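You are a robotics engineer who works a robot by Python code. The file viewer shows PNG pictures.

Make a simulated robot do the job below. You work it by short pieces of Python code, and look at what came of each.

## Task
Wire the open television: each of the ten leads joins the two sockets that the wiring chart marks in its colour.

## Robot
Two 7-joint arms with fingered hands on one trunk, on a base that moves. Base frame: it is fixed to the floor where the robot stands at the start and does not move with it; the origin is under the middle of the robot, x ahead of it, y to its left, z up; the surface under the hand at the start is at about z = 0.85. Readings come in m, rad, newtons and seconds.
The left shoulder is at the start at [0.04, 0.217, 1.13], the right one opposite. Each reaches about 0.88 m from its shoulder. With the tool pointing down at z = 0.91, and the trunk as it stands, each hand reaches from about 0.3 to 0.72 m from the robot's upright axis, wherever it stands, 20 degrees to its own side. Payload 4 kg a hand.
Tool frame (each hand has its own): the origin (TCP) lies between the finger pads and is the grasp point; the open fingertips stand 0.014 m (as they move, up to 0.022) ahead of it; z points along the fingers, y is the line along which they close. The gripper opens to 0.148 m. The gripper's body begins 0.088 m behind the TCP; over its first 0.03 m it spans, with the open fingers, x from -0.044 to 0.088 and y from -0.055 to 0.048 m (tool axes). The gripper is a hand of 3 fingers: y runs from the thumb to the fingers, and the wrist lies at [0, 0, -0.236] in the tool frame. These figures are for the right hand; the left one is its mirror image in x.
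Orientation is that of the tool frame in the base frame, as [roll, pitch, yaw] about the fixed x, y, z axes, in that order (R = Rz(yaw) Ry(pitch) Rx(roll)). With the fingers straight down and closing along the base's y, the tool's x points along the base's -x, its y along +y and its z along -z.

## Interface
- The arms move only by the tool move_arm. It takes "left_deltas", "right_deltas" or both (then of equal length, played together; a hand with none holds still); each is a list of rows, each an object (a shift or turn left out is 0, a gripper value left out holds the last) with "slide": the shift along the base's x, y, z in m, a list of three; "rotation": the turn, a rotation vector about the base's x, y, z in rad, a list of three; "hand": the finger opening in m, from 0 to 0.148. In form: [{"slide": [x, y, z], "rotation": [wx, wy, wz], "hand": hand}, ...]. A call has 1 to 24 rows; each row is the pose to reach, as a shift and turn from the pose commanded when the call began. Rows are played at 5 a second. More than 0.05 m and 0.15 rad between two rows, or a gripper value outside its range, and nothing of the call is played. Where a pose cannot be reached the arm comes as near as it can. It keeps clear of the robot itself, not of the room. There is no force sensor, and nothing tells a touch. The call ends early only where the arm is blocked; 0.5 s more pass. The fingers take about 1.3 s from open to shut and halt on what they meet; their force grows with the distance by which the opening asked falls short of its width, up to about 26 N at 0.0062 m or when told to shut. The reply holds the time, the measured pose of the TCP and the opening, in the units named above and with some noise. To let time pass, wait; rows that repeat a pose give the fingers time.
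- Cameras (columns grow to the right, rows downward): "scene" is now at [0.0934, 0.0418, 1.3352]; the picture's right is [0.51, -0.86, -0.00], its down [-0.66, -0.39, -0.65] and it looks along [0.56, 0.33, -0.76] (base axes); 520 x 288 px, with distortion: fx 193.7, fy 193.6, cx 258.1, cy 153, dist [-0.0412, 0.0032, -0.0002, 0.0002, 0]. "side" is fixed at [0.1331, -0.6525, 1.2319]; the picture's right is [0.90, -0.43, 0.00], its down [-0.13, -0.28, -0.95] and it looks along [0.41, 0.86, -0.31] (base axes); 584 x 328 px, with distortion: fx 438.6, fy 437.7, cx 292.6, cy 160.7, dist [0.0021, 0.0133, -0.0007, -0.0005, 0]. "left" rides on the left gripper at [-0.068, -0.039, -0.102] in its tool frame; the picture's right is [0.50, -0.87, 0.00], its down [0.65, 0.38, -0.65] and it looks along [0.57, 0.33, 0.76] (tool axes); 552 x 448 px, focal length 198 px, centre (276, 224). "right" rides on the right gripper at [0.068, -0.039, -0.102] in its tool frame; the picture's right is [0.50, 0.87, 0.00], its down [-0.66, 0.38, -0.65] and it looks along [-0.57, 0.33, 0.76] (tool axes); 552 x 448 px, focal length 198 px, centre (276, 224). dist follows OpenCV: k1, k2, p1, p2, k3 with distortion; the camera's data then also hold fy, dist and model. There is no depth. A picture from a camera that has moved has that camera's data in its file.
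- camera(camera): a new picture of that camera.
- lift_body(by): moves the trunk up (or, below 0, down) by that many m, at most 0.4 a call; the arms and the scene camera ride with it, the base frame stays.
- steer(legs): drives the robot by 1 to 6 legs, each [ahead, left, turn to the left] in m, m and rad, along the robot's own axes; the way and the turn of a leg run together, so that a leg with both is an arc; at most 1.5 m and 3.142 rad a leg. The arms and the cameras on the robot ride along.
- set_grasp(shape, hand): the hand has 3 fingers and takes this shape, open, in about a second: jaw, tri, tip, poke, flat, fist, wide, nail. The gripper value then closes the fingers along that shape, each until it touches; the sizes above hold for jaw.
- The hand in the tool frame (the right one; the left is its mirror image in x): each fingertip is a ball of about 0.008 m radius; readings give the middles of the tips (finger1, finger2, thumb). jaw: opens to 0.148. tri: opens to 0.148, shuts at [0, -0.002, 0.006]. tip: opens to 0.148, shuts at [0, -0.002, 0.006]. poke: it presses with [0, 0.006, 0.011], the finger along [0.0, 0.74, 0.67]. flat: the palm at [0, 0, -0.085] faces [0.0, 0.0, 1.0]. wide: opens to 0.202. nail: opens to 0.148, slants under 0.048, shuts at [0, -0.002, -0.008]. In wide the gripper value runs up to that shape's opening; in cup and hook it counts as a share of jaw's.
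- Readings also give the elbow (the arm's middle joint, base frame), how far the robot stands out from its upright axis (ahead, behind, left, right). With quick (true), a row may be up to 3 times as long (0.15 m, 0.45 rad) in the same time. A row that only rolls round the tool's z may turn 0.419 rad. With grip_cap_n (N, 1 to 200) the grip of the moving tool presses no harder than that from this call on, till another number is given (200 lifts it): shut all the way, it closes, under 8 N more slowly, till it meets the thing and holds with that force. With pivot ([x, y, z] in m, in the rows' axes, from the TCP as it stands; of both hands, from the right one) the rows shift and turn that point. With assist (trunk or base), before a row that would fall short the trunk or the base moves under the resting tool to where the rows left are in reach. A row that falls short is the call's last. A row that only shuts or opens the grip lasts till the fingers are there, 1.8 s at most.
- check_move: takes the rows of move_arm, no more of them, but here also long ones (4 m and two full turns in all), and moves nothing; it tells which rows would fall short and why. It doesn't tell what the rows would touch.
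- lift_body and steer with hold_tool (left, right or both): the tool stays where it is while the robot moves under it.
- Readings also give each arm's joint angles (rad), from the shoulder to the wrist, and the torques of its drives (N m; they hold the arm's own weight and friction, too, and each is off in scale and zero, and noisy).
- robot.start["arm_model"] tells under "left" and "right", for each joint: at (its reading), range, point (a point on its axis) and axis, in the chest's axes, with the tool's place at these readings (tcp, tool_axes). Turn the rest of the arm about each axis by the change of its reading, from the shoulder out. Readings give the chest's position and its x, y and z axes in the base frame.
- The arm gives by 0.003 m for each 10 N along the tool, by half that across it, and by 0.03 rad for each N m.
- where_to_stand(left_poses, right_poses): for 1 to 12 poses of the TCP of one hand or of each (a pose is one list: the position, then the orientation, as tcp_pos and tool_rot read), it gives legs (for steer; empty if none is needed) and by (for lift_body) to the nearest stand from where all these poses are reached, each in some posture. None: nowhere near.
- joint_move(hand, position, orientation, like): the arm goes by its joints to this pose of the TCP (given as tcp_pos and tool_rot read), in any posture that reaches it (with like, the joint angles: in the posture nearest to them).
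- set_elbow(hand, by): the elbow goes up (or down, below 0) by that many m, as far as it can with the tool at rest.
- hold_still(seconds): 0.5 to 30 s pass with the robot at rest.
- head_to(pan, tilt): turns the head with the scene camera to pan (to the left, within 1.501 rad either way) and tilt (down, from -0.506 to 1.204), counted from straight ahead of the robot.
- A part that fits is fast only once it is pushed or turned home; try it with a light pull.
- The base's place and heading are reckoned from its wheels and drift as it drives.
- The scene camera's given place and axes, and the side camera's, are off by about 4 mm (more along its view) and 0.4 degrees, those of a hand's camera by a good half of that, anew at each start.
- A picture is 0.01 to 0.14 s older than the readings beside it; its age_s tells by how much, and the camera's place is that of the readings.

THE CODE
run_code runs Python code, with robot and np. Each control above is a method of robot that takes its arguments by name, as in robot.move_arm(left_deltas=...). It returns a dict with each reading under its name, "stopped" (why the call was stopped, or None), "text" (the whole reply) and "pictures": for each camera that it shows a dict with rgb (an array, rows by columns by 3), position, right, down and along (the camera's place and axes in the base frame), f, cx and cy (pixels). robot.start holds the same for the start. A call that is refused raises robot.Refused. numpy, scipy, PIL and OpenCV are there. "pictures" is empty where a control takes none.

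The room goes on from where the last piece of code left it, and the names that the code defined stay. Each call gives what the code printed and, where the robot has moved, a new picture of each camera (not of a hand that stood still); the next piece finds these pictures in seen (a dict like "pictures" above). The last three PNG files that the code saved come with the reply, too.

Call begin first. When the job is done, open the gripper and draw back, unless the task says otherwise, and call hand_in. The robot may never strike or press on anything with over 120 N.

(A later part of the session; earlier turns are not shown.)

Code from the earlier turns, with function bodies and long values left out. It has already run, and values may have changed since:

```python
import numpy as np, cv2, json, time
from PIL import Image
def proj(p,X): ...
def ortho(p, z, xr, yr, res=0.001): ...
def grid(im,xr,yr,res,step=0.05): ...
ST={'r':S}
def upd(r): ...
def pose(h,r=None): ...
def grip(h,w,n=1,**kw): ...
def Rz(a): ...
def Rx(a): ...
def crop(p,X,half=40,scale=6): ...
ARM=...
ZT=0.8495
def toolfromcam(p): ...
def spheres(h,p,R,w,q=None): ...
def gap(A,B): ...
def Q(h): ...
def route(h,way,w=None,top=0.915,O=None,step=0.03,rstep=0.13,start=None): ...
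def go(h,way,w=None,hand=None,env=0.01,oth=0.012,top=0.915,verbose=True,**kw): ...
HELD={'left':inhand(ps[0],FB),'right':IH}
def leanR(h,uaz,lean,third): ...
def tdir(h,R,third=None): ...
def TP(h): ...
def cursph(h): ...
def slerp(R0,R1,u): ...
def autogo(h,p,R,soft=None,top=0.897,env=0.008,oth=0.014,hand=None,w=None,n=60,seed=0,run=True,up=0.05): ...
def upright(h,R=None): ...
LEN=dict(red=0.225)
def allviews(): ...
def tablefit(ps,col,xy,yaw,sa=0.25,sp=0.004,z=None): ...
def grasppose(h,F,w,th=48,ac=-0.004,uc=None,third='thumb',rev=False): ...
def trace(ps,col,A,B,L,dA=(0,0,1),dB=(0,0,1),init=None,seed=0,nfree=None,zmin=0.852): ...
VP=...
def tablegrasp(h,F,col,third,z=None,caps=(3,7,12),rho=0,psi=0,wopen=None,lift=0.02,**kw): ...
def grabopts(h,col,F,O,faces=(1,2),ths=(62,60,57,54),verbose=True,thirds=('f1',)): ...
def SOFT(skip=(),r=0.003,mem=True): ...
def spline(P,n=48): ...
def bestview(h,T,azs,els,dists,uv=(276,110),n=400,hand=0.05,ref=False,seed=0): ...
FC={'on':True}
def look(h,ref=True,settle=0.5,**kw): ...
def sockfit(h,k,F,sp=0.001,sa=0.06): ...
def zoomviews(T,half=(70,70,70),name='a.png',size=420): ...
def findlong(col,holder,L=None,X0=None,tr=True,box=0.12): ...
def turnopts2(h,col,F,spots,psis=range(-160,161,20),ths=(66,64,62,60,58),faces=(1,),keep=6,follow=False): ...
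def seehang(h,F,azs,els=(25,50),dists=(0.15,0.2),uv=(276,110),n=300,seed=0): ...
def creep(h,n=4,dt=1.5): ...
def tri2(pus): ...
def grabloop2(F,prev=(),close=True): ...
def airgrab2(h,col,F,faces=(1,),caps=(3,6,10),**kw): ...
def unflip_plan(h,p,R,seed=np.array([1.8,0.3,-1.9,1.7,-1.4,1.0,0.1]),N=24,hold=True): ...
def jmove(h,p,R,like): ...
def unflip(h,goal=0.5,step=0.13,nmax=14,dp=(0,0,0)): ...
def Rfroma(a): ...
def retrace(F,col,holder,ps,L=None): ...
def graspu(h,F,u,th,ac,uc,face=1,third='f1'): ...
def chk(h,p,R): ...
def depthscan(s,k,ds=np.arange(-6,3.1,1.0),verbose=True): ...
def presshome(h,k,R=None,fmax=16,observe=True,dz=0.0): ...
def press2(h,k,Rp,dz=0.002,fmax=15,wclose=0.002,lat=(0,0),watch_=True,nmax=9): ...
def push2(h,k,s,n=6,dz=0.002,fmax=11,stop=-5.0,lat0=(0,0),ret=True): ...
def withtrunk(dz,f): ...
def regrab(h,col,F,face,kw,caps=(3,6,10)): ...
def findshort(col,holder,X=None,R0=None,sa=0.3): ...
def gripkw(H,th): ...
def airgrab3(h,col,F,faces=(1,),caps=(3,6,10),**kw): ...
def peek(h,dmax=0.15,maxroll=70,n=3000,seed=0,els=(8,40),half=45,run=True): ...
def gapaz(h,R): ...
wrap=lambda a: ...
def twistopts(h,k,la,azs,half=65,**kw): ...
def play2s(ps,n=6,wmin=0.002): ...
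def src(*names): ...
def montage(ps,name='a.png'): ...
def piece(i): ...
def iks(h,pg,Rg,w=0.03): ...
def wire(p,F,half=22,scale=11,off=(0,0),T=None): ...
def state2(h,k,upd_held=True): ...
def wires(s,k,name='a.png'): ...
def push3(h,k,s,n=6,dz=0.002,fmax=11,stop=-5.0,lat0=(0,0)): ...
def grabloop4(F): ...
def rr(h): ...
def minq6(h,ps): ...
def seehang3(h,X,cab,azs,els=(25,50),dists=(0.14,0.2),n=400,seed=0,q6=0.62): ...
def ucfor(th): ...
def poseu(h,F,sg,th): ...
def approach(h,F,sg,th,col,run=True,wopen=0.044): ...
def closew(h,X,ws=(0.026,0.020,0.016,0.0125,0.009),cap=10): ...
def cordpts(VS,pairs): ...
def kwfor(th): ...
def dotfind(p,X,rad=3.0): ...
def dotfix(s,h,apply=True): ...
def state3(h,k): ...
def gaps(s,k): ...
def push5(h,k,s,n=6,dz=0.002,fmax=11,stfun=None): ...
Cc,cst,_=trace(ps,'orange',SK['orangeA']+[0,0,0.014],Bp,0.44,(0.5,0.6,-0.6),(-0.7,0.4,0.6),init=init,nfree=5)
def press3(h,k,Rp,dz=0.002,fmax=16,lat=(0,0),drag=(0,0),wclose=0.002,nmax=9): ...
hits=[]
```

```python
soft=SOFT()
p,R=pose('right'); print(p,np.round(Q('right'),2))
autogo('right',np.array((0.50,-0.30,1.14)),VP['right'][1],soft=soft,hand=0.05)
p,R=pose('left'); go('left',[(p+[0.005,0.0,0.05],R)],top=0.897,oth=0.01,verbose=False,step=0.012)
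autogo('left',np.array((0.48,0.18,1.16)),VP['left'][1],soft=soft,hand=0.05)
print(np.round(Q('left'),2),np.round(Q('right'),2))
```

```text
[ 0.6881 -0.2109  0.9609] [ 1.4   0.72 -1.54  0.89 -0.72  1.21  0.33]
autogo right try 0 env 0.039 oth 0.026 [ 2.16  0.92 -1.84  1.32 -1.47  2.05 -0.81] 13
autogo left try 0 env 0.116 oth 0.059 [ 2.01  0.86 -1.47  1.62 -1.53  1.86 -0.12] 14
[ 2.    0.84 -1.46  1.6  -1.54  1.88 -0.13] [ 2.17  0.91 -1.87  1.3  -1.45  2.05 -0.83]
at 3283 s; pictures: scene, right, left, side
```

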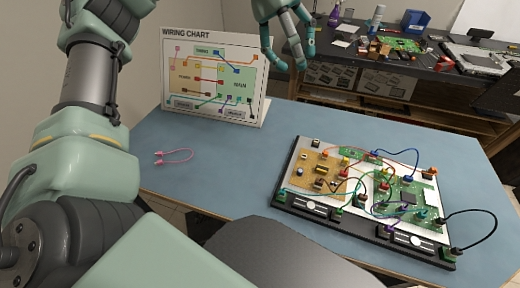

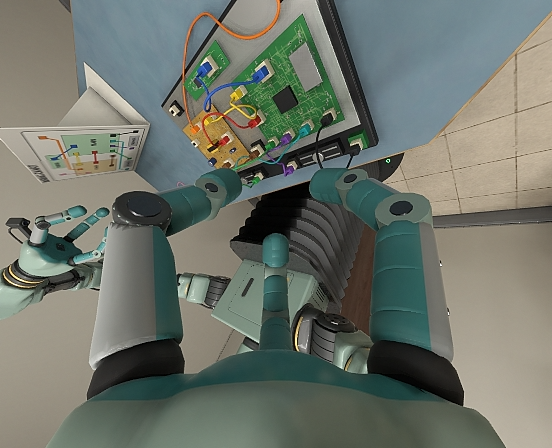

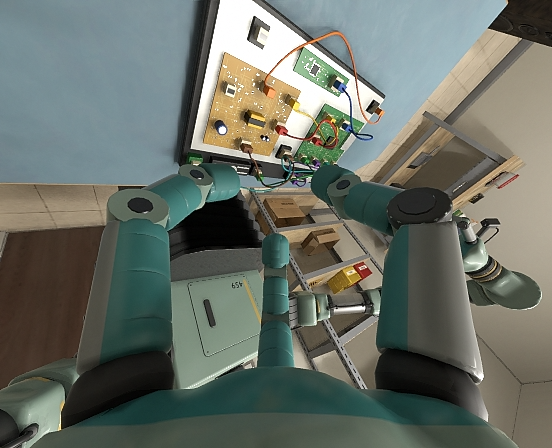

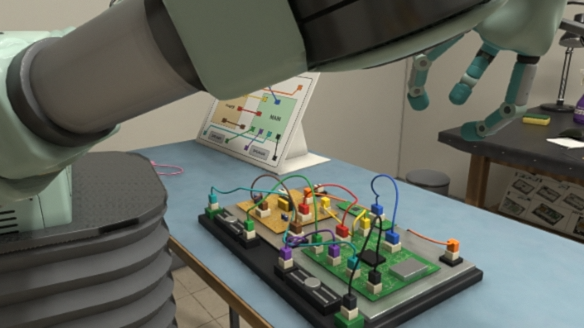

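```python
v=bestview('left',(0.275,0.50,ZT),(-180,180),(55,88),(0.17,0.24),uv=(276,110)); print(np.round(Q('left'),2),pose('left')[0])
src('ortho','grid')
```

```text
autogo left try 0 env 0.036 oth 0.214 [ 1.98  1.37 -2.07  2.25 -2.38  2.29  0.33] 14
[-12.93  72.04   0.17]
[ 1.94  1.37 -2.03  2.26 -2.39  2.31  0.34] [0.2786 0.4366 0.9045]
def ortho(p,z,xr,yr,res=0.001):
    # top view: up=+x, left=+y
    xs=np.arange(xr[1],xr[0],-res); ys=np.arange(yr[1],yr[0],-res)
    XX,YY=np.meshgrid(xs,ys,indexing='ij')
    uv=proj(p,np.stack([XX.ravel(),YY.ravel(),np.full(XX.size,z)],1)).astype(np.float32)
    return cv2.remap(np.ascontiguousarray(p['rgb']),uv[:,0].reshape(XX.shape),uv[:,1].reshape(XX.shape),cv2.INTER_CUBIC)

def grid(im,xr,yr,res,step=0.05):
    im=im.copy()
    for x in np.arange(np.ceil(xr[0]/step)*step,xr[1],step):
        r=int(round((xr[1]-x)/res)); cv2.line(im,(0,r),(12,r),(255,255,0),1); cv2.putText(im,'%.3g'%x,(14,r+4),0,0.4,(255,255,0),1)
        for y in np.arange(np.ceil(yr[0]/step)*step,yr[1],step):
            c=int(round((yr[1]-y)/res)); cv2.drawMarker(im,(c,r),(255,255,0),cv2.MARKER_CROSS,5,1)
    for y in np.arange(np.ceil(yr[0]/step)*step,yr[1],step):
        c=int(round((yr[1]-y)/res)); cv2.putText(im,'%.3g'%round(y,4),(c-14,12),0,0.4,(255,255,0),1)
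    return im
at 3287 s; pictures: scene, left, side
```

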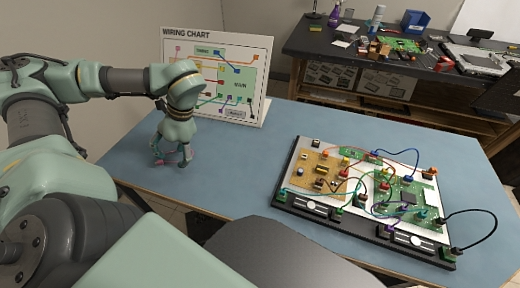

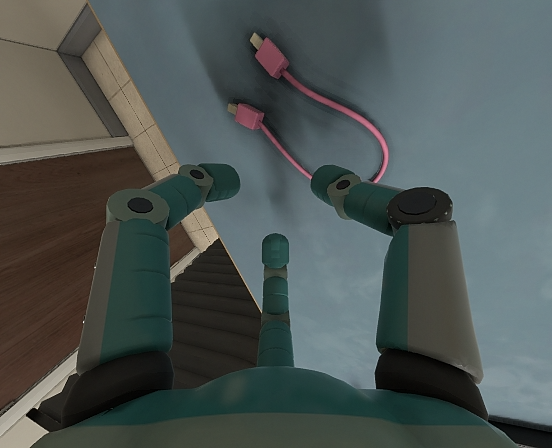

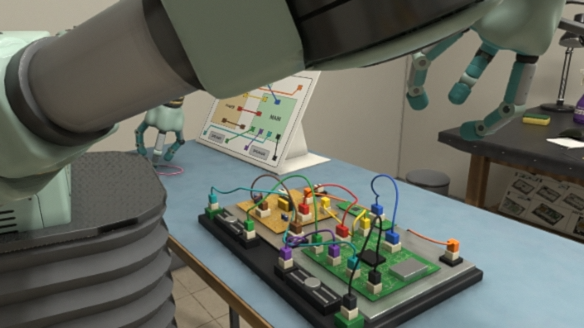

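```python
xr,yr=(0.21,0.39),(0.41,0.57)
im=grid(ortho(v,0.856,xr,yr,0.0003),xr,yr,0.0003,0.02); Image.fromarray(im).save('a.png')
P1=tablefit([v],'pink',(0.275,0.527),125); P2=tablefit([v],'pink',(0.25,0.497),140)
Image.fromarray(np.hstack([wire(v,P1,half=30,scale=8),wire(v,P2,half=30,scale=8)])).save('b.png')
```

```text
c [0.2772 0.5236 0.8566] a [-0.588  0.809  0.002] Y [-0.007 -0.007  1.   ] q [0.9] sd [0.5 0.5 0.5 0.4 0.4 0.3] s [161. 161.]
   on edge az 126
c [0.2531 0.4954 0.8562] a [-0.834  0.551  0.004] Y [-0.    -0.008  1.   ] q [0.84] sd [0.6 0.5 0.6 0.4 0.5 0.4] s [116. 116.]
   on edge az 147
at 3287 s; pictures: a.png, b.png
```

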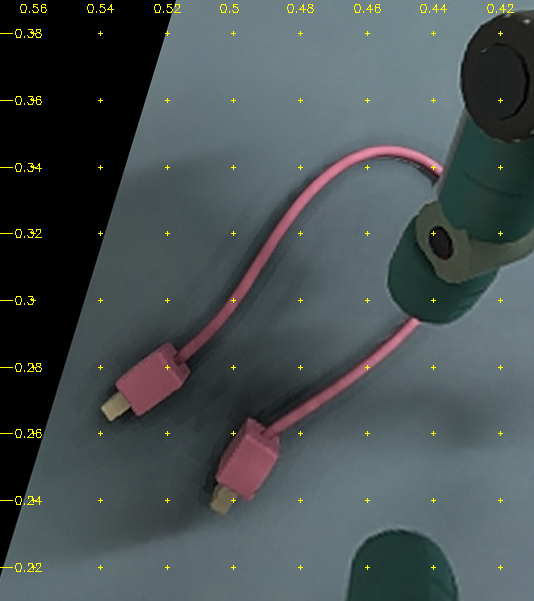

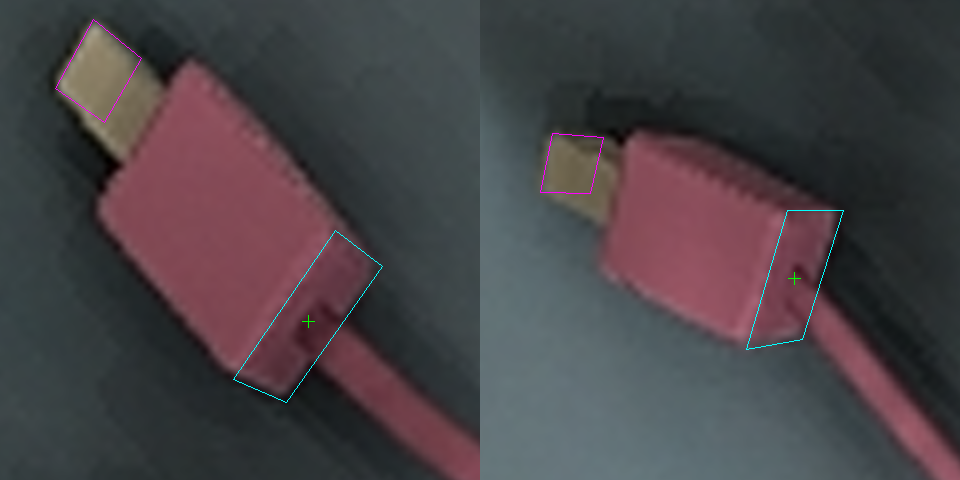

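```python
for nm,F in (('P1',P1),('P2',P2)):
    for th in (49,45,40):
        pg,Rg=grasppose('left',F,False,th=th,uc=0.002,ac=-0.0042,third='f1')
        print(nm,th,iks('left',pg,Rg))
print(ARM['left']['lo'],ARM['left']['hi'])
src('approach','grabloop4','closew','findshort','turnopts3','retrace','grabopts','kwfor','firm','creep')
```

```text
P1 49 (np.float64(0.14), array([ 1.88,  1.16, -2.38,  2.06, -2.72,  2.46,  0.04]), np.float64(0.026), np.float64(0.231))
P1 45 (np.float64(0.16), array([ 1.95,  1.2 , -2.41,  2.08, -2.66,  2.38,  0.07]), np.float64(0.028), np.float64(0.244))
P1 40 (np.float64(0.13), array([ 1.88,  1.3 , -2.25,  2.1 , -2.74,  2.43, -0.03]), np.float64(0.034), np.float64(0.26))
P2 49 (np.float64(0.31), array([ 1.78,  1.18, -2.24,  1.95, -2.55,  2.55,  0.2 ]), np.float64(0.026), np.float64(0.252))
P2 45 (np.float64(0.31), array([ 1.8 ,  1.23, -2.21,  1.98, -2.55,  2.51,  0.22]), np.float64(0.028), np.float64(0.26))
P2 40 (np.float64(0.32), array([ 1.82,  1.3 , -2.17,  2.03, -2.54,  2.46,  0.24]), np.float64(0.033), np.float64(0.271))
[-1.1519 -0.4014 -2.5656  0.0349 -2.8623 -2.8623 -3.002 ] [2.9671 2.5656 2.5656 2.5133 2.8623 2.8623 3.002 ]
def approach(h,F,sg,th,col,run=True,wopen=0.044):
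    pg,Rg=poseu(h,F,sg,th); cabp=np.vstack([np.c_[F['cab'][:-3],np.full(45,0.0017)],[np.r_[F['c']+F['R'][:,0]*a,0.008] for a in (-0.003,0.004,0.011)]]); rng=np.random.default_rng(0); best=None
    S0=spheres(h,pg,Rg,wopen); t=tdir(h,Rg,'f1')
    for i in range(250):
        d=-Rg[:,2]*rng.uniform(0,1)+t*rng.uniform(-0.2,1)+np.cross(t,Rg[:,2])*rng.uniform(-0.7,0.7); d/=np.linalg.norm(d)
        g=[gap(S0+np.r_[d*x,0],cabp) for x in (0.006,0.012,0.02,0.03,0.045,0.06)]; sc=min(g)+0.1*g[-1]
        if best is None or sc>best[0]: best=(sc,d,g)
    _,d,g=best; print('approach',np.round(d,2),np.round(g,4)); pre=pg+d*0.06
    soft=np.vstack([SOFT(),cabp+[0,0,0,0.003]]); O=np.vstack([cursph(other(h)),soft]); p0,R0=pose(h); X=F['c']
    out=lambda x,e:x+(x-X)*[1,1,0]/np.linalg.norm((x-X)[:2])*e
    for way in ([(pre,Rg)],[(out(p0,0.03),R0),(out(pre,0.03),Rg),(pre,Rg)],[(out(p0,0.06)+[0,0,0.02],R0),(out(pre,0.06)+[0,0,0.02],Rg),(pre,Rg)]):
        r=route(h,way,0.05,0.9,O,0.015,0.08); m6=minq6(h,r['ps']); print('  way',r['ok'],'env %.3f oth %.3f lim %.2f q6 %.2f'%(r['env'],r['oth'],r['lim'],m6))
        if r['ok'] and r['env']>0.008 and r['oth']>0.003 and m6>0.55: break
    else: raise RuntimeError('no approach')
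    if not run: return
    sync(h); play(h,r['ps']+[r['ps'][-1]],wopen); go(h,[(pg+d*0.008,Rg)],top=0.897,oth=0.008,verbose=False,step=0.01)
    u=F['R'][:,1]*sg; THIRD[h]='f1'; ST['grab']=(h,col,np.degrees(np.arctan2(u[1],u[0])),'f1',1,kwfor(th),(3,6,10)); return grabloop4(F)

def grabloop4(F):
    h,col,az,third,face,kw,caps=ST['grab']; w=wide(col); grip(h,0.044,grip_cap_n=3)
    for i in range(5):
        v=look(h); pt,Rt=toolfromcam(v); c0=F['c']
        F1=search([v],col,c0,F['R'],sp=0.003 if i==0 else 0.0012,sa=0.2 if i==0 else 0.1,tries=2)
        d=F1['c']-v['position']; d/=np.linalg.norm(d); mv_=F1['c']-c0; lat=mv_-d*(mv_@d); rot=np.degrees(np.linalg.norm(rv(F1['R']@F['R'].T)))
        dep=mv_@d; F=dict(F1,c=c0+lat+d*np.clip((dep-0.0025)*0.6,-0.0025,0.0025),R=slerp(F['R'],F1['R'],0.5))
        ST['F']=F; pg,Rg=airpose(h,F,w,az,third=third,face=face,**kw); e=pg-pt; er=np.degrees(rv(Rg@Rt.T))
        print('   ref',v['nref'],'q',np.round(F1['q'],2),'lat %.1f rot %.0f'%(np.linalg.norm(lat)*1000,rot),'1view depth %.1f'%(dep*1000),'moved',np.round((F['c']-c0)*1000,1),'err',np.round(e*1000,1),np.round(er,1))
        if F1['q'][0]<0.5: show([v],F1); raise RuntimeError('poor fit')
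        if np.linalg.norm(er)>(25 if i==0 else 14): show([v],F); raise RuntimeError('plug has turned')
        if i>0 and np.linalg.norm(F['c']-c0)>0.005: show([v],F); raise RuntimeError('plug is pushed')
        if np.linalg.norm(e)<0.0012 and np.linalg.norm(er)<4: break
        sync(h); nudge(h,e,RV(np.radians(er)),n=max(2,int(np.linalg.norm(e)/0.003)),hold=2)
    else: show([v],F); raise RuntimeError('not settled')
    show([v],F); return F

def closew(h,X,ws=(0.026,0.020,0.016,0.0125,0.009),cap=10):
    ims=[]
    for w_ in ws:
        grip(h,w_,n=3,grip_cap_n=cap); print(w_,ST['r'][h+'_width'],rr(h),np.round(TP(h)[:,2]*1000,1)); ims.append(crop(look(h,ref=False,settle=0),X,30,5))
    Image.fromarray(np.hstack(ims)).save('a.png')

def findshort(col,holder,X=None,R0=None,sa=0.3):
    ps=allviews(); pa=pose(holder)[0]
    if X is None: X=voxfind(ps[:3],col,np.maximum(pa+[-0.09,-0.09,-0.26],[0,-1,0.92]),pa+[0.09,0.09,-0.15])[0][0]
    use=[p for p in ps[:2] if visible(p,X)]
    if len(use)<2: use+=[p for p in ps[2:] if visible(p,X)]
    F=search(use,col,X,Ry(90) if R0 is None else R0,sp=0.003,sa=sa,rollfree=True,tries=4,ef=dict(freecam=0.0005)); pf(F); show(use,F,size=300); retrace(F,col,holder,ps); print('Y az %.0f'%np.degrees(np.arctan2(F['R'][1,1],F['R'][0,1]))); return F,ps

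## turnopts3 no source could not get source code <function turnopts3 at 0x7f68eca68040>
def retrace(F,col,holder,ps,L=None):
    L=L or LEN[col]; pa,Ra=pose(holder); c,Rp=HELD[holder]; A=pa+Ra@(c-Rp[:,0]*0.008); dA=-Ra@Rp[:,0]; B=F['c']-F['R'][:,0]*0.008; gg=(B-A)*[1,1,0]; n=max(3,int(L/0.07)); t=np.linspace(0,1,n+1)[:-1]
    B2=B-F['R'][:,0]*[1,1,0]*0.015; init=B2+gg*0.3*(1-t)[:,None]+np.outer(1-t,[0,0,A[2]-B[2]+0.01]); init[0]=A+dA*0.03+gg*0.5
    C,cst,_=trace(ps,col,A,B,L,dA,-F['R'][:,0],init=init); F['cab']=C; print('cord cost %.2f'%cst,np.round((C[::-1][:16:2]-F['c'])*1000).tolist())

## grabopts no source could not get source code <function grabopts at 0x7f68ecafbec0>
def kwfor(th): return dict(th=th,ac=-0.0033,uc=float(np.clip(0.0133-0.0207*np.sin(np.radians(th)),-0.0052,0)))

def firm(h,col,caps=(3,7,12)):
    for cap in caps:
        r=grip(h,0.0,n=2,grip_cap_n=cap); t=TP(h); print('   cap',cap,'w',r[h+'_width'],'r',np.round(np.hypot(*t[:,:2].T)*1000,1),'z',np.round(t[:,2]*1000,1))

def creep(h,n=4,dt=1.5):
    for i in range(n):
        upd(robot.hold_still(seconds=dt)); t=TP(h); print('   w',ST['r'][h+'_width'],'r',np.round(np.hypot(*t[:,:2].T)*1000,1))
at 3287 s; pictures: none, as the robot has not moved
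```

```python
FC['on']=True
P2=tablegrasp('left',P2,'pink','f1',th=49,uc=0.002,ac=-0.0042,caps=(3,7,10),wopen=0.027); print(np.round(Q('left'),2)); creep('left',2)
```

```text
autogo left try 0 env 0.037 oth 0.276 [ 1.98  1.18 -2.36  1.99 -2.55  2.64  0.12] 4
   refit [-0.7  0.7  0.1] [0.84] [170]
  fine [[0.2, 0.0, -5.6], [-0.3, 0.8, -0.1]] [-0.   0.1 -0. ]
   refit [ 0.6 -0.2 -0.2] [0.85] [171]
   err [-0.4  0.1 -3. ] [-0.4  0.6 -0.5]
   cap 3 w 0.0136 r [ 9.5 16.2 14.4] z [5.8 5.9 5. ]
   cap 7 w 0.0124 r [ 7.4 14.1 14.8] z [5.6 4.6 4.3]
   cap 10 w 0.0133 r [ 6.9 12.8 13. ] z [5.  4.3 4.5]
   lifted w 0.0118
[ 1.9   1.17 -2.34  1.98 -2.5   2.53  0.22]
   w 0.0129 r [ 5.5 13.3 13.1]
   w 0.0122 r [ 4.7 13.3 12.7]
at 3303 s; pictures: scene, left, side, a.png
```

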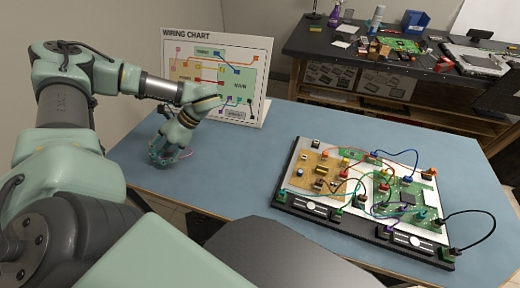

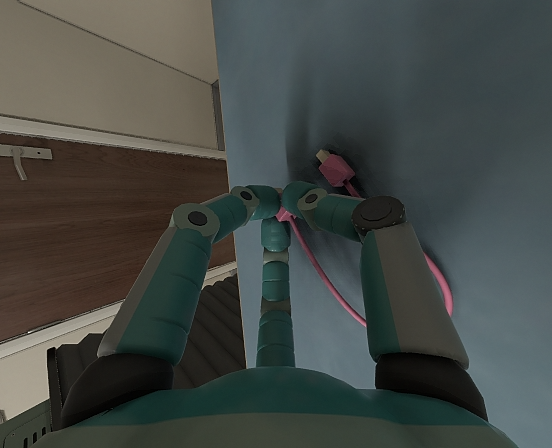

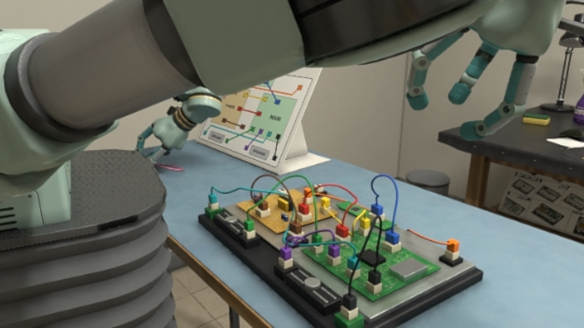

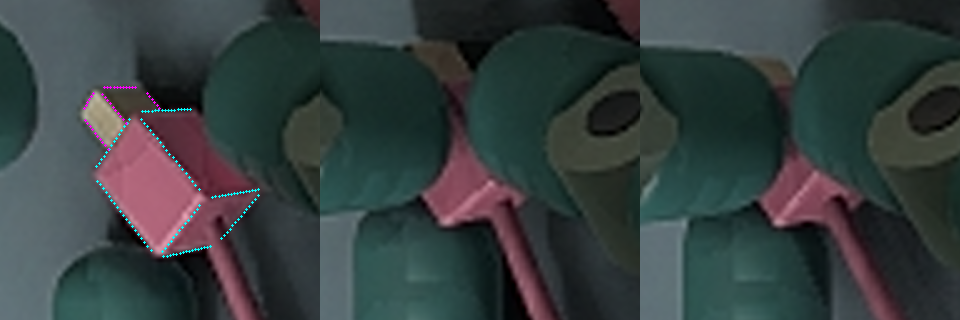

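```python
grip('left',0.0,n=2,grip_cap_n=5); creep('left',3,1.0)
v=look('left',ref=False); pt,Rt=toolfromcam(v); Image.fromarray(crop(v,pt+Rt@HELD['left'][0],32,8)).save('a.png'); print(TP('left')*1000)
```

```text
w 0.0134 r [ 5.5 14.3 14.3]
   w 0.0134 r [ 5.5 14.3 14.3]
   w 0.0134 r [ 5.5 14.3 14.3]
[[ -5.2   1.7   4.7]
 [ 12.2   7.5   5.4]
 [  0.3 -14.3   4.9]]
at 3307 s; pictures: scene, side, a.png
```

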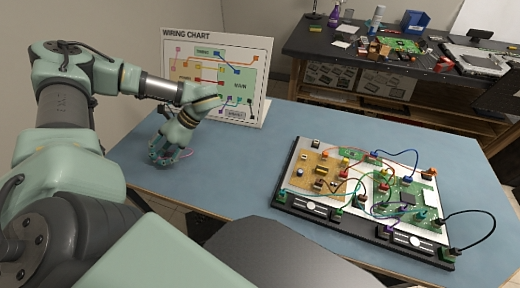

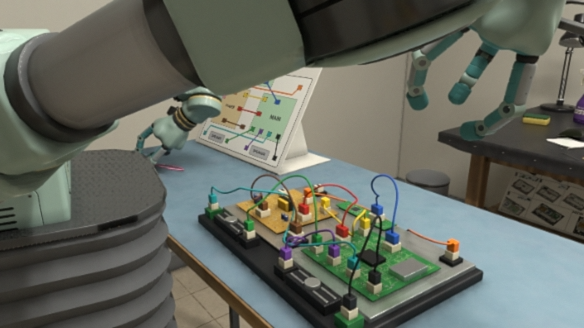

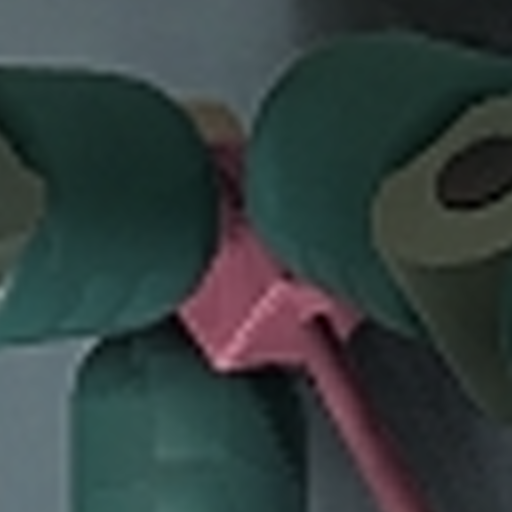

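```python
p,R=pose('left'); Ru=upright('left'); t=tdir('left',Ru,'f1'); print(p,np.degrees(np.arctan2(t[1],t[0])))
R2=slerp(R,Ru,0.5)
way=[(p+[0.02,-0.015,0.05],R),(np.array([0.31,0.46,1.0]),slerp(R,Ru,0.25)),(np.array([0.33,0.44,1.08]),R2),(np.array([0.38,0.36,1.15]),Ru)]
r=route('left',way,step=0.012,rstep=0.06); print(r['ok'],r['env'],r['oth'],r['lim'],np.round(r['q'],2),minq6('left',r['ps']))
go('left',way,step=0.012,rstep=0.06); upd(robot.hold_still(seconds=2)); print(rr('left'),ST['r']['left_width'])
```

```text
[0.2558 0.4938 0.8859] 145.99252040408567
True 0.030655768282705116 0.5877657183055583 0.28890539676856086 [ 2.33  1.09 -1.74  1.84 -2.12  2.57  0.23] 2.55413142906036
route left ok True env 0.031 oth 0.588 lim 0.29 [ 2.33  1.09 -1.74  1.84 -2.12  2.57  0.23] 30
[ 5.5 14.7 13.8] 0.013
at 3316 s; pictures: scene, left, side
```

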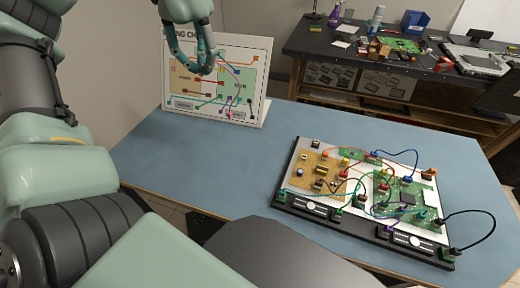

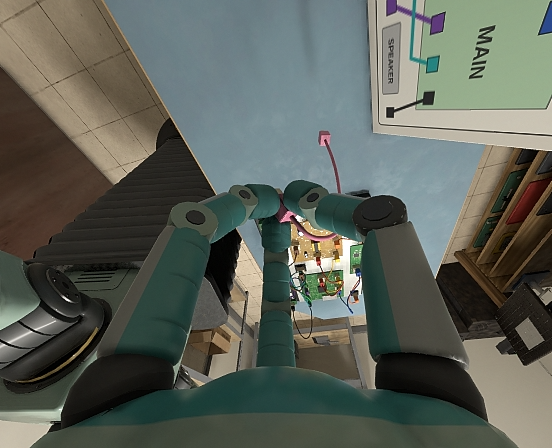

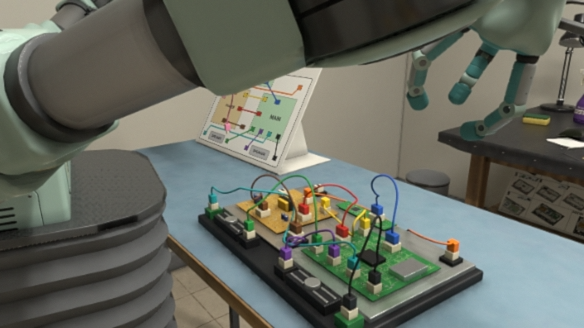

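```python
for nm,azs in (('cw',(100,40,-20,-70)),('ccw',(190,235,265,290))):
    P_=[(0.40,0.30,1.18),(0.42,0.24,1.19),(0.44,0.20,1.19),(0.45,0.17,1.19)]
    way=[(np.array(P_[i]),Rx(-6*i)@leanR('left',azs[i],0,'f1')) for i in range(4)]
    r=route('left',way,step=0.012,rstep=0.09); print(nm,r['ok'],r['env'],r['oth'],r['lim'],np.round(r['q'],2),minq6('left',r['ps']),len(r['ps']))
    globals()['W'+nm]=way
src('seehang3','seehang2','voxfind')
```

```text
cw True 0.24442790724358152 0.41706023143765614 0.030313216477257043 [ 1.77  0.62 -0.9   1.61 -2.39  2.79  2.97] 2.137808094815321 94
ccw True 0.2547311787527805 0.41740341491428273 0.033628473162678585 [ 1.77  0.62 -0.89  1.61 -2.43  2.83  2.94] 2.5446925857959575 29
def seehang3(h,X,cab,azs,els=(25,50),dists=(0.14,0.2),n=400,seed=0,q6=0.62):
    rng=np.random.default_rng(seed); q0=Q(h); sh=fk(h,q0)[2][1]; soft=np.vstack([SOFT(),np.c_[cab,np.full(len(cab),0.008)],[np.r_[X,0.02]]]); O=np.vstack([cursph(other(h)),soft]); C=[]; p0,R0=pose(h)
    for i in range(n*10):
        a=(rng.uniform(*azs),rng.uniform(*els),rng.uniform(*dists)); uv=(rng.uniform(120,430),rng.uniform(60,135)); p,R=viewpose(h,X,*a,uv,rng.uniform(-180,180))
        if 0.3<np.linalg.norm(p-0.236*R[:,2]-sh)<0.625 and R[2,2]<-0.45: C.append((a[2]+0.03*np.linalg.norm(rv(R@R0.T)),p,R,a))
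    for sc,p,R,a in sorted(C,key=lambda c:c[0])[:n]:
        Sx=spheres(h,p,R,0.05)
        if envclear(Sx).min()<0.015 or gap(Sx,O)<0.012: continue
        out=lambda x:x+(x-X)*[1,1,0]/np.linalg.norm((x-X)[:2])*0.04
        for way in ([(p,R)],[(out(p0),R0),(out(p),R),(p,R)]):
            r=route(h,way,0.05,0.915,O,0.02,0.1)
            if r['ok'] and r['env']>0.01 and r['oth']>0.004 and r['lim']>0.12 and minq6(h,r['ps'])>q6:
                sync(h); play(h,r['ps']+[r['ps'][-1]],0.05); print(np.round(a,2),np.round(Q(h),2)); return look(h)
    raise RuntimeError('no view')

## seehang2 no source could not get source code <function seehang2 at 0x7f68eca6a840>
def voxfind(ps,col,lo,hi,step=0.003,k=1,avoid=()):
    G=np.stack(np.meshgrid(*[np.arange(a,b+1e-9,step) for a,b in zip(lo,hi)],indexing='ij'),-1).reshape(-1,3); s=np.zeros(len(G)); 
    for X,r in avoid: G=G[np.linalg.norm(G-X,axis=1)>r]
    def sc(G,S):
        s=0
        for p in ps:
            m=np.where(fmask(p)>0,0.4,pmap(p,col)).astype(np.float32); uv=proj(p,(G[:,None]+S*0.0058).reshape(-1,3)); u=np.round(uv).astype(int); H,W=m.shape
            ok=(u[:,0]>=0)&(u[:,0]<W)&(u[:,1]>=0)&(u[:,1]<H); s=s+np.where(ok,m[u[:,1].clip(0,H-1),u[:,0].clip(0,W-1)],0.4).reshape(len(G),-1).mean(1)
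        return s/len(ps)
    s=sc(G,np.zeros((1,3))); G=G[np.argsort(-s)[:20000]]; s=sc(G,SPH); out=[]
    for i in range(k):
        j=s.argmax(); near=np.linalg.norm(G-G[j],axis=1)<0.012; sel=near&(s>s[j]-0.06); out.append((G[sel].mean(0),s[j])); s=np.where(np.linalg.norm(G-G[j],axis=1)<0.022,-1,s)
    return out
at 3316 s; pictures: none, as the robot has not moved
```

```python
P_=[(0.40,0.31,1.17),(0.43,0.25,1.17),(0.46,0.20,1.165)]; azs=(180,215,245)
way=[(np.array(P_[i]),Rx(-4*(i+1))@leanR('left',azs[i],0,'f1')) for i in range(3)]
r=route('left',way,step=0.01,rstep=0.08); print(r['ok'],r['env'],r['oth'],r['lim'],np.round(r['q'],2),minq6('left',r['ps']),len(r['ps']))
assert r['ok'] and r['lim']>0.12
go('left',way,step=0.01,rstep=0.08); upd(robot.hold_still(seconds=2)); print(rr('left'),ST['r']['left_width'])
pa=pose('left')[0]; X=pa+[0.015,0.03,-0.17]
cab=spline([pa,pa+[0.02,0.035,0.02],X+[0.012,0.02,0.1],X])
v=seehang3('right',X,cab,(-130,-80),els=(25,50),dists=(0.15,0.2))
```

```text
True 0.23827946037176884 0.43931334133523214 0.30455620169927444 [ 1.89  0.71 -1.18  1.62 -2.17  2.56  2.25] 2.538506866813596 23
route left ok True env 0.238 oth 0.439 lim 0.30 [ 1.89  0.71 -1.18  1.62 -2.17  2.56  2.25] 23
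[ 5.5 14.7 13.8] 0.013
[-94.24  42.83   0.15] [ 1.93  0.06 -1.68  1.78 -1.69  0.9   1.03]
at 3332 s; pictures: scene, right, left, side
```

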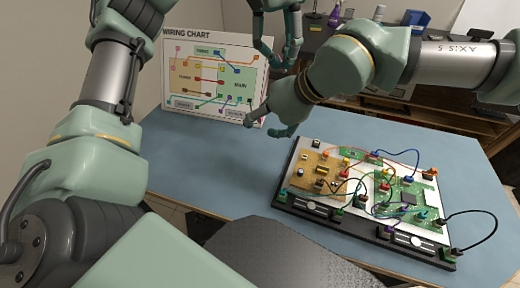

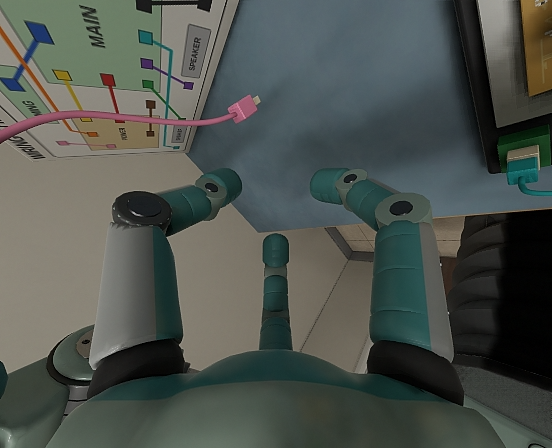

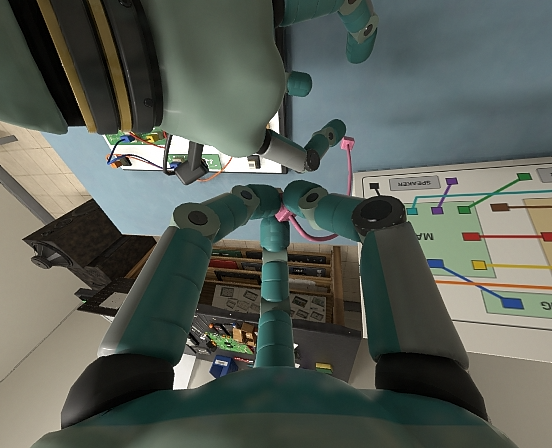

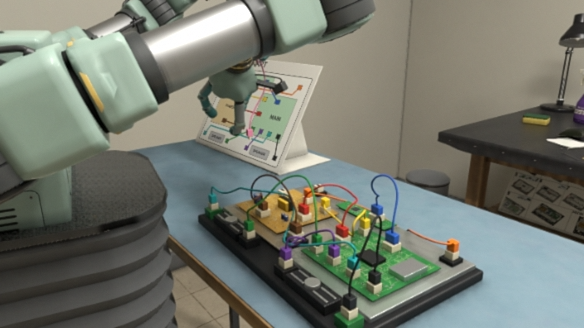

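```python
ps=allviews(); print([p_['position'].round(2) for p_ in ps])
X=tri2([(ps[0],(347,144)),(ps[1],(243,109))]); print(X)
FB,ps=findshort('pink','left',X=X,sa=0.3)
for th in (61,59): op=grabopts('right','pink',FB,cursph('left'),faces=(1,),ths=(th,))
print(np.round(FB['R'],2))
```

```text
[array([0.38, 0.22, 1.26]), array([0.47, 0.12, 1.1 ]), array([0.1 , 0.04, 1.34]), array([ 0.14, -0.65,  1.23])]
[0.4655 0.2591 0.9844]
c [0.4649 0.2585 0.9848] a [-0.014  0.03  -0.999] Y [-0.008 -1.    -0.03 ] q [0.79 0.91] sd [0.4 0.5 0.7 0.9 0.4 0.8] s [156. 155. 156. 156.]
cord cost 0.46 [[0.0, -0.0, 8.0], [1.0, 0.0, 15.0], [4.0, 2.0, 24.0], [9.0, 4.0, 34.0], [14.0, 6.0, 45.0], [19.0, 6.0, 55.0], [24.0, 4.0, 66.0], [28.0, -1.0, 76.0]]
Y az -90
  opt face 1 -90 f1 cord in the way -0.005
  opt face 1 -90 f1 cord in the way -0.000
[[-0.01 -0.01 -1.  ]
 [ 0.03 -1.    0.01]
 [-1.   -0.03  0.01]]
at 3333 s; pictures: scene, side, a.png
```

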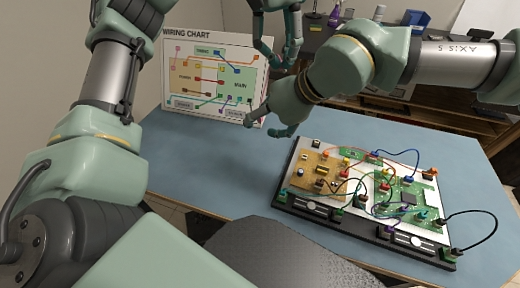

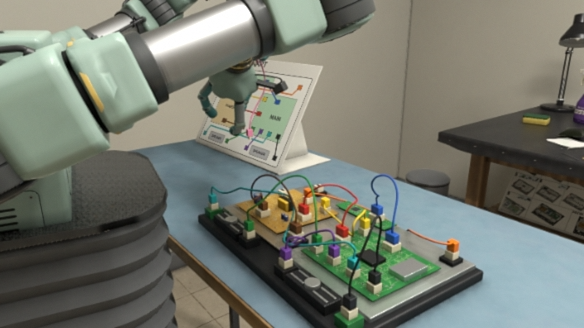

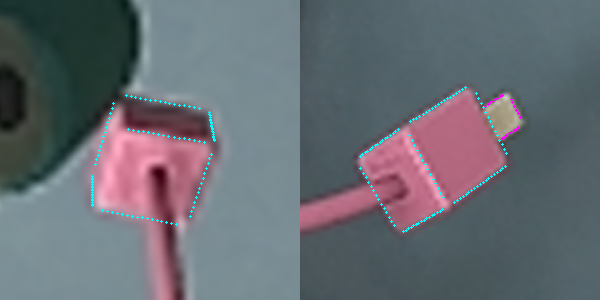

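```python
ims=[]
for p_ in ps[:2]:
    im=np.ascontiguousarray(p_['rgb']).copy(); im=cv2.resize(im,None,fx=2,fy=2,interpolation=cv2.INTER_CUBIC)
    for uv in proj(p_,FB['cab']): cv2.circle(im,(int(uv[0]*2+0.5),int(uv[1]*2+0.5)),2,(0,255,0),-1)
    ims.append(im)
Image.fromarray(np.hstack([ims[0][150:600,450:900],ims[1][100:550,0:650]])).save('a.png')
print(np.round((FB['cab'][::-1][::3]-FB['c'])*1000))
cabp=np.c_[FB['cab'][:-3],np.full(45,0.0017)]
for th in (61,59,57,55,52):
    pg,Rg=poseu('right',FB,1,th)
    print(th,[round(gap(spheres('right',pg,Rg,w_),cabp),4) for w_ in (0.044,0.03,0.016)],iks('right',pg,Rg),round(gap(spheres('right',pg,Rg,0.044),cursph('left')),3))
```

```text
[[  0.  -0.   8.]
 [  3.   1.  19.]
 [  9.   4.  34.]
 [ 16.   6.  50.]
 [ 24.   4.  66.]
 [ 29.  -4.  81.]
 [ 33. -14.  94.]
 [ 35. -25. 107.]
 [ 36. -33. 120.]
 [ 36. -36. 134.]
 [ 34. -36. 146.]
 [ 30. -34. 158.]
 [ 24. -34. 168.]
 [ 16. -35. 174.]
 [  8. -38. 178.]
 [  2. -43. 178.]]
61 [np.float64(-0.0044), np.float64(-0.0044), np.float64(-0.0044)] (np.float64(0.27), array([ 1.72, -0.13, -1.58,  1.3 , -1.68,  1.23,  0.56]), np.float64(0.096), np.float64(0.129)) -0.009
59 [np.float64(-0.0003), np.float64(-0.0003), np.float64(-0.0003)] (np.float64(0.29), array([ 1.7 , -0.11, -1.57,  1.33, -1.68,  1.2 ,  0.58]), np.float64(0.095), np.float64(0.125)) -0.002
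57 [np.float64(0.0016), np.float64(0.0016), np.float64(0.0016)] (np.float64(0.31), array([ 1.68, -0.09, -1.56,  1.36, -1.69,  1.16,  0.6 ]), np.float64(0.093), np.float64(0.12)) 0.005
55 [np.float64(0.0032), np.float64(0.0032), np.float64(0.0032)] (np.float64(0.33), array([ 1.67, -0.07, -1.56,  1.39, -1.7 ,  1.12,  0.62]), np.float64(0.09), np.float64(0.114)) 0.011
52 [np.float64(0.0068), np.float64(0.0068), np.float64(0.0068)] (np.float64(0.36), array([ 1.64, -0.04, -1.55,  1.43, -1.71,  1.07,  0.65]), np.float64(0.086), np.float64(0.105)) 0.022
at 3333 s; pictures: a.png
```

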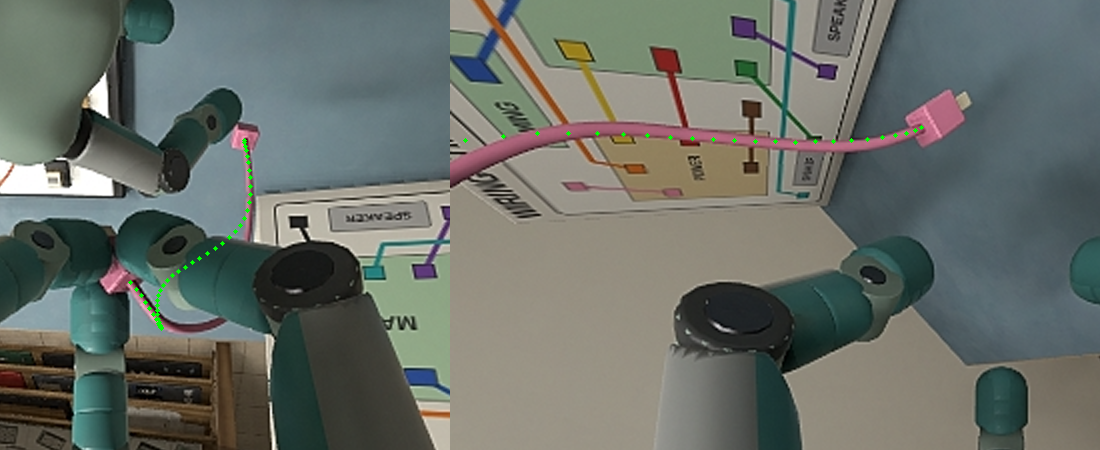

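```python
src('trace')
pa,Ra=pose('left'); c,Rp_=HELD['left']; A=pa+Ra@(c-Rp_[:,0]*0.008); dA=-Ra@Rp_[:,0]; B=FB['c']-FB['R'][:,0]*0.008
print(A-FB['c'],dA)
init=FB['c']+np.array([[0.02,-0.02,0.185],[0.033,0.008,0.14],[0.024,0.01,0.075],[0.008,0.004,0.03]])
Cc,cst,_=trace(ps,'pink',A,B,LEN['pink'],dA,-FB['R'][:,0],init=init); print(cst); print(np.round((Cc[::-1][::3]-FB['c'])*1000))
def showcab(ps,Cc,name='a.png',sc=1.3):
    ims=[]
    for p_ in ps:
        im=cv2.resize(np.ascontiguousarray(p_['rgb']),None,fx=sc,fy=sc,interpolation=cv2.INTER_CUBIC)
        for uv in proj(p_,Cc): cv2.circle(im,(int(uv[0]*sc+0.5),int(uv[1]*sc+0.5)),1,(0,255,0),-1)
        ims.append(im)
    H=max(i.shape[0] for i in ims); Image.fromarray(np.hstack([np.pad(i,((0,H-i.shape[0]),(0,0),(0,0))) for i in ims])).save(name)
showcab(ps[:2],Cc)
```

```text
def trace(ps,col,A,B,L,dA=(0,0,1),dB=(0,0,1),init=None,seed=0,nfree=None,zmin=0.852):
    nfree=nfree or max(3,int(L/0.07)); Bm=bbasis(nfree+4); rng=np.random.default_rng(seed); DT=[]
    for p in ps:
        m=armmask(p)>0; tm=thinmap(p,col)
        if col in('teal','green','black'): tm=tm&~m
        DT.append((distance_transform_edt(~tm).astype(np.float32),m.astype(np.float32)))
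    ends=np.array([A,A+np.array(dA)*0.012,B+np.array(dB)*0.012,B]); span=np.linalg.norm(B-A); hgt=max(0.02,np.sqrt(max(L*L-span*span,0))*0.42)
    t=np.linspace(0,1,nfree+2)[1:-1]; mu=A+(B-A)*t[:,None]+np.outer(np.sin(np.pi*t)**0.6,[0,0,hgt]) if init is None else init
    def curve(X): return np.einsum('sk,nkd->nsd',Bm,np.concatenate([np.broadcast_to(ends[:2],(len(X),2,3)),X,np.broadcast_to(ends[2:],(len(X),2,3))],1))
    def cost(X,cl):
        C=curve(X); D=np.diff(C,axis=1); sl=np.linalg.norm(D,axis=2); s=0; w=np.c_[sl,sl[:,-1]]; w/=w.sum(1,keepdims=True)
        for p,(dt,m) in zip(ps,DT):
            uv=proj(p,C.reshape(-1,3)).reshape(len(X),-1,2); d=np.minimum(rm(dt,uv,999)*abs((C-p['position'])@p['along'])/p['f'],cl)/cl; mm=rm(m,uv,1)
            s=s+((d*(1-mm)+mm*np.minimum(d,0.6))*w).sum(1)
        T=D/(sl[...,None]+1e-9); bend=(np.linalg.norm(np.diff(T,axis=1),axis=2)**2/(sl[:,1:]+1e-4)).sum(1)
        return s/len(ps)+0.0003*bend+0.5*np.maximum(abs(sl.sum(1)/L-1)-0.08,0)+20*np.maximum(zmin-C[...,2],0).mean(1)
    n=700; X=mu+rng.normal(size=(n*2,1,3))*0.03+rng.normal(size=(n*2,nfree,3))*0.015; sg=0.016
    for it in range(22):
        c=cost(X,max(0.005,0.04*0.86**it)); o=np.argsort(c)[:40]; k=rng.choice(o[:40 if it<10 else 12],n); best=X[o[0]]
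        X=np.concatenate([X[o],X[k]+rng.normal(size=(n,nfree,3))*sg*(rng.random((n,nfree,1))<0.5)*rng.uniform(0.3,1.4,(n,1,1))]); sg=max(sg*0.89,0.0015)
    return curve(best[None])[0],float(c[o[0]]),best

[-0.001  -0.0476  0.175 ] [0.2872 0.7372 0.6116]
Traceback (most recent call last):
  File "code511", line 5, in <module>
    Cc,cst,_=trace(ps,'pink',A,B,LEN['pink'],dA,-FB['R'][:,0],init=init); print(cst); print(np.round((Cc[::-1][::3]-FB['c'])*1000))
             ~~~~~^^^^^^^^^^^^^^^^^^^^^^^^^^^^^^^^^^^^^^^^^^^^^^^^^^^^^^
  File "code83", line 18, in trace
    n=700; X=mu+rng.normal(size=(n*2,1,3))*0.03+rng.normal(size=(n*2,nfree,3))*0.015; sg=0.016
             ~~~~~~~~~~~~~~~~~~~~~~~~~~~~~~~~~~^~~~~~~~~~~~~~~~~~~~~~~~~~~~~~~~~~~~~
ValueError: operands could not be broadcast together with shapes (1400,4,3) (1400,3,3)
at 3333 s; pictures: none, as the robot has not moved
```

```python
Cc,cst,_=trace(ps,'pink',A,B,LEN['pink'],dA,-FB['R'][:,0],init=init,nfree=4); print(cst); print(np.round((Cc[::-1][::3]-FB['c'])*1000).tolist())
def showcab(ps,Cc,name='a.png',sc=1.3):
    ims=[]
    for p_ in ps:
        im=cv2.resize(np.ascontiguousarray(p_['rgb']),None,fx=sc,fy=sc,interpolation=cv2.INTER_CUBIC)
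        for uv in proj(p_,Cc): cv2.circle(im,(int(uv[0]*sc+0.5),int(uv[1]*sc+0.5)),1,(0,255,0),-1)
        ims.append(im)
    H=max(i.shape[0] for i in ims); Image.fromarray(np.hstack([np.pad(i,((0,H-i.shape[0]),(0,0),(0,0))) for i in ims])).save(name)
showcab(ps[:2],Cc)
```

```text
0.4587940021597113
[[0.0, -0.0, 8.0], [3.0, 1.0, 21.0], [9.0, 4.0, 36.0], [16.0, 7.0, 50.0], [23.0, 6.0, 63.0], [28.0, 1.0, 74.0], [32.0, -6.0, 86.0], [34.0, -15.0, 98.0], [36.0, -25.0, 112.0], [36.0, -32.0, 126.0], [35.0, -35.0, 139.0], [33.0, -35.0, 151.0], [29.0, -33.0, 161.0], [22.0, -33.0, 170.0], [12.0, -36.0, 176.0], [3.0, -42.0, 178.0]]
at 3333 s; pictures: a.png
```

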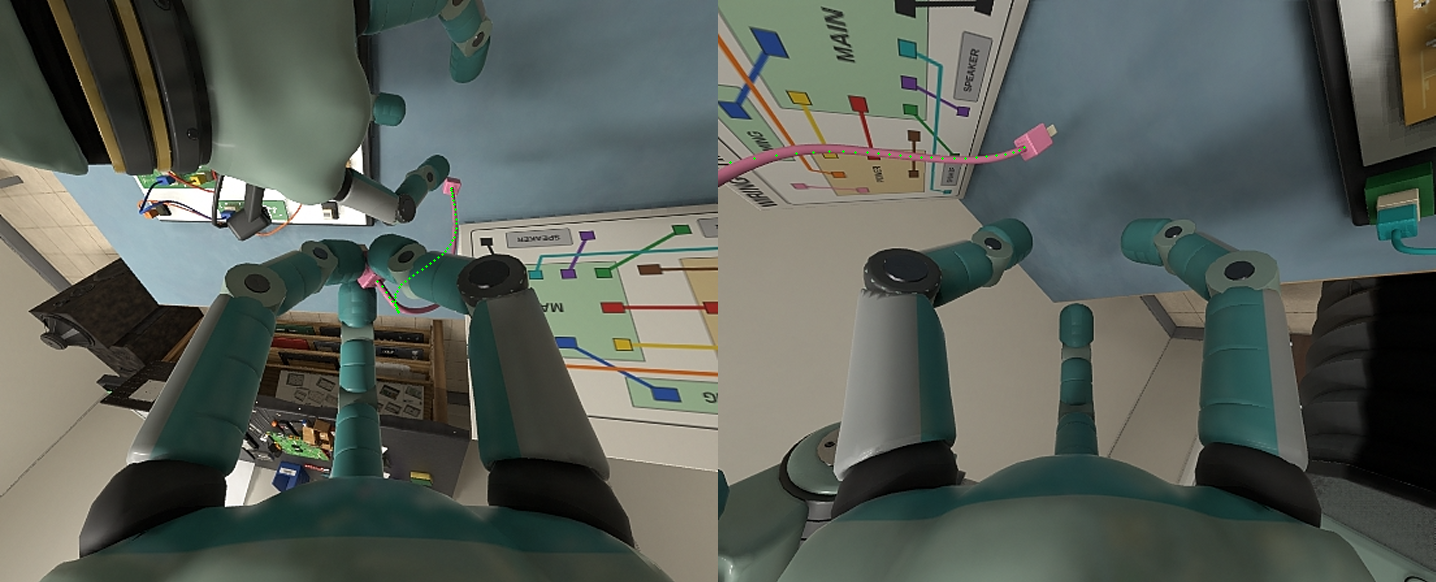

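```python
FB['cab']=spline(FB['c']+np.array([(-1,-47,175),(8,-30,185),(25,-10,172),(35,2,138),(32,7,98),(21,7,61),(9,4,36),(2,0.5,17),(0,0,8)])*1e-3)
showcab(ps[:2],FB['cab'],sc=1.1)
p0,R0=pose('left'); q=Q('left')
for psi in (-210,-195,-180,-165,-150,-135,-45,-30,-15,0,15,30):
    spot=np.array([0.45,0.19,0.99]); Rr=Rz(psi); p=spot+Rr@(p0-FB['c']); R=Rr@R0
    k_=iks('left',p,R,0.013)
    if k_ is None: print(psi,'no ik'); continue
    O=spheres('left',p,R,TP('left'),k_[1]); F2=dict(c=spot,R=Rr@FB['R'],cab=spot+(FB['cab']-FB['c'])@Rr.T); sg=1 if F2['R'][1,1]<0 else -1
    cabp=np.c_[F2['cab'][:-3],np.full(45,0.0017)]; out=[]
    for th in (61,59,57):
        pg,Rg=poseu('right',F2,sg,th); k2=iks('right',pg,Rg); S=spheres('right',pg,Rg,0.044)
        out.append((th,round(float(gap(S,cabp)),4),round(float(gap(S,O)),3),None if k2 is None else float(k2[0])))
    print(psi,'u az %.0f'%np.degrees(np.arctan2(sg*F2['R'][1,1],sg*F2['R'][0,1])),np.round(p,3),k_[0],k_[1][6],out)
```

```text
-210 u az -120 [0.483 0.237 1.171] 0.55 -1.34 [(61, 0.0017, 0.05, 0.39), (59, 0.0042, 0.059, 0.4), (57, 0.0061, 0.068, 0.42)]
-195 u az -105 [0.47  0.244 1.171] 0.59 -1.14 [(61, 0.0017, 0.05, 0.43), (59, 0.0042, 0.059, 0.45), (57, 0.0061, 0.068, 0.47)]
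-180 u az -90 [0.456 0.247 1.171] 0.53 -0.92 [(61, 0.0017, 0.05, 0.44), (59, 0.0042, 0.059, 0.46), (57, 0.0061, 0.068, 0.48)]
-165 u az -75 [0.441 0.247 1.171] 0.49 -0.65 [(61, 0.0017, 0.05, 0.41), (59, 0.0042, 0.059, 0.43), (57, 0.0061, 0.068, 0.45)]
-150 u az -60 [0.426 0.242 1.171] 0.51 -0.4 [(61, 0.0017, 0.05, 0.36), (59, 0.0042, 0.059, 0.37), (57, 0.0061, 0.068, 0.39)]
-135 u az -45 [0.414 0.234 1.171] 0.5 -0.12 [(61, 0.0017, 0.05, 0.28), (59, 0.0042, 0.059, 0.29), (57, 0.0061, 0.068, 0.29)]
-45 u az -135 [0.406 0.154 1.171] 0.68 1.76 [(61, 0.0096, -0.009, 0.37), (59, 0.0142, -0.002, 0.38), (57, 0.0166, 0.005, 0.39)]
-30 u az -120 [0.417 0.143 1.171] 0.7 2.06 [(61, 0.0096, -0.009, 0.43), (59, 0.0142, -0.002, 0.44), (57, 0.0166, 0.005, 0.46)]
-15 u az -105 [0.43  0.136 1.171] 0.66 2.34 [(61, 0.0096, -0.009, 0.46), (59, 0.0142, -0.002, 0.48), (57, 0.0166, 0.005, 0.5)]
0 u az -90 [0.444 0.133 1.171] 0.45 2.56 [(61, 0.0096, -0.009, 0.47), (59, 0.0142, -0.002, 0.49), (57, 0.0166, 0.005, 0.51)]
15 u az -75 [0.459 0.133 1.171] 0.3 2.7 [(61, 0.0096, -0.009, 0.44), (59, 0.0142, -0.002, 0.45), (57, 0.0166, 0.005, 0.47)]
30 u az -60 [0.474 0.138 1.171] 0.09 2.91 [(61, 0.0096, -0.009, 0.37), (59, 0.0142, -0.002, 0.39), (57, 0.0166, 0.005, 0.4)]
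at 3333 s; pictures: a.png
```

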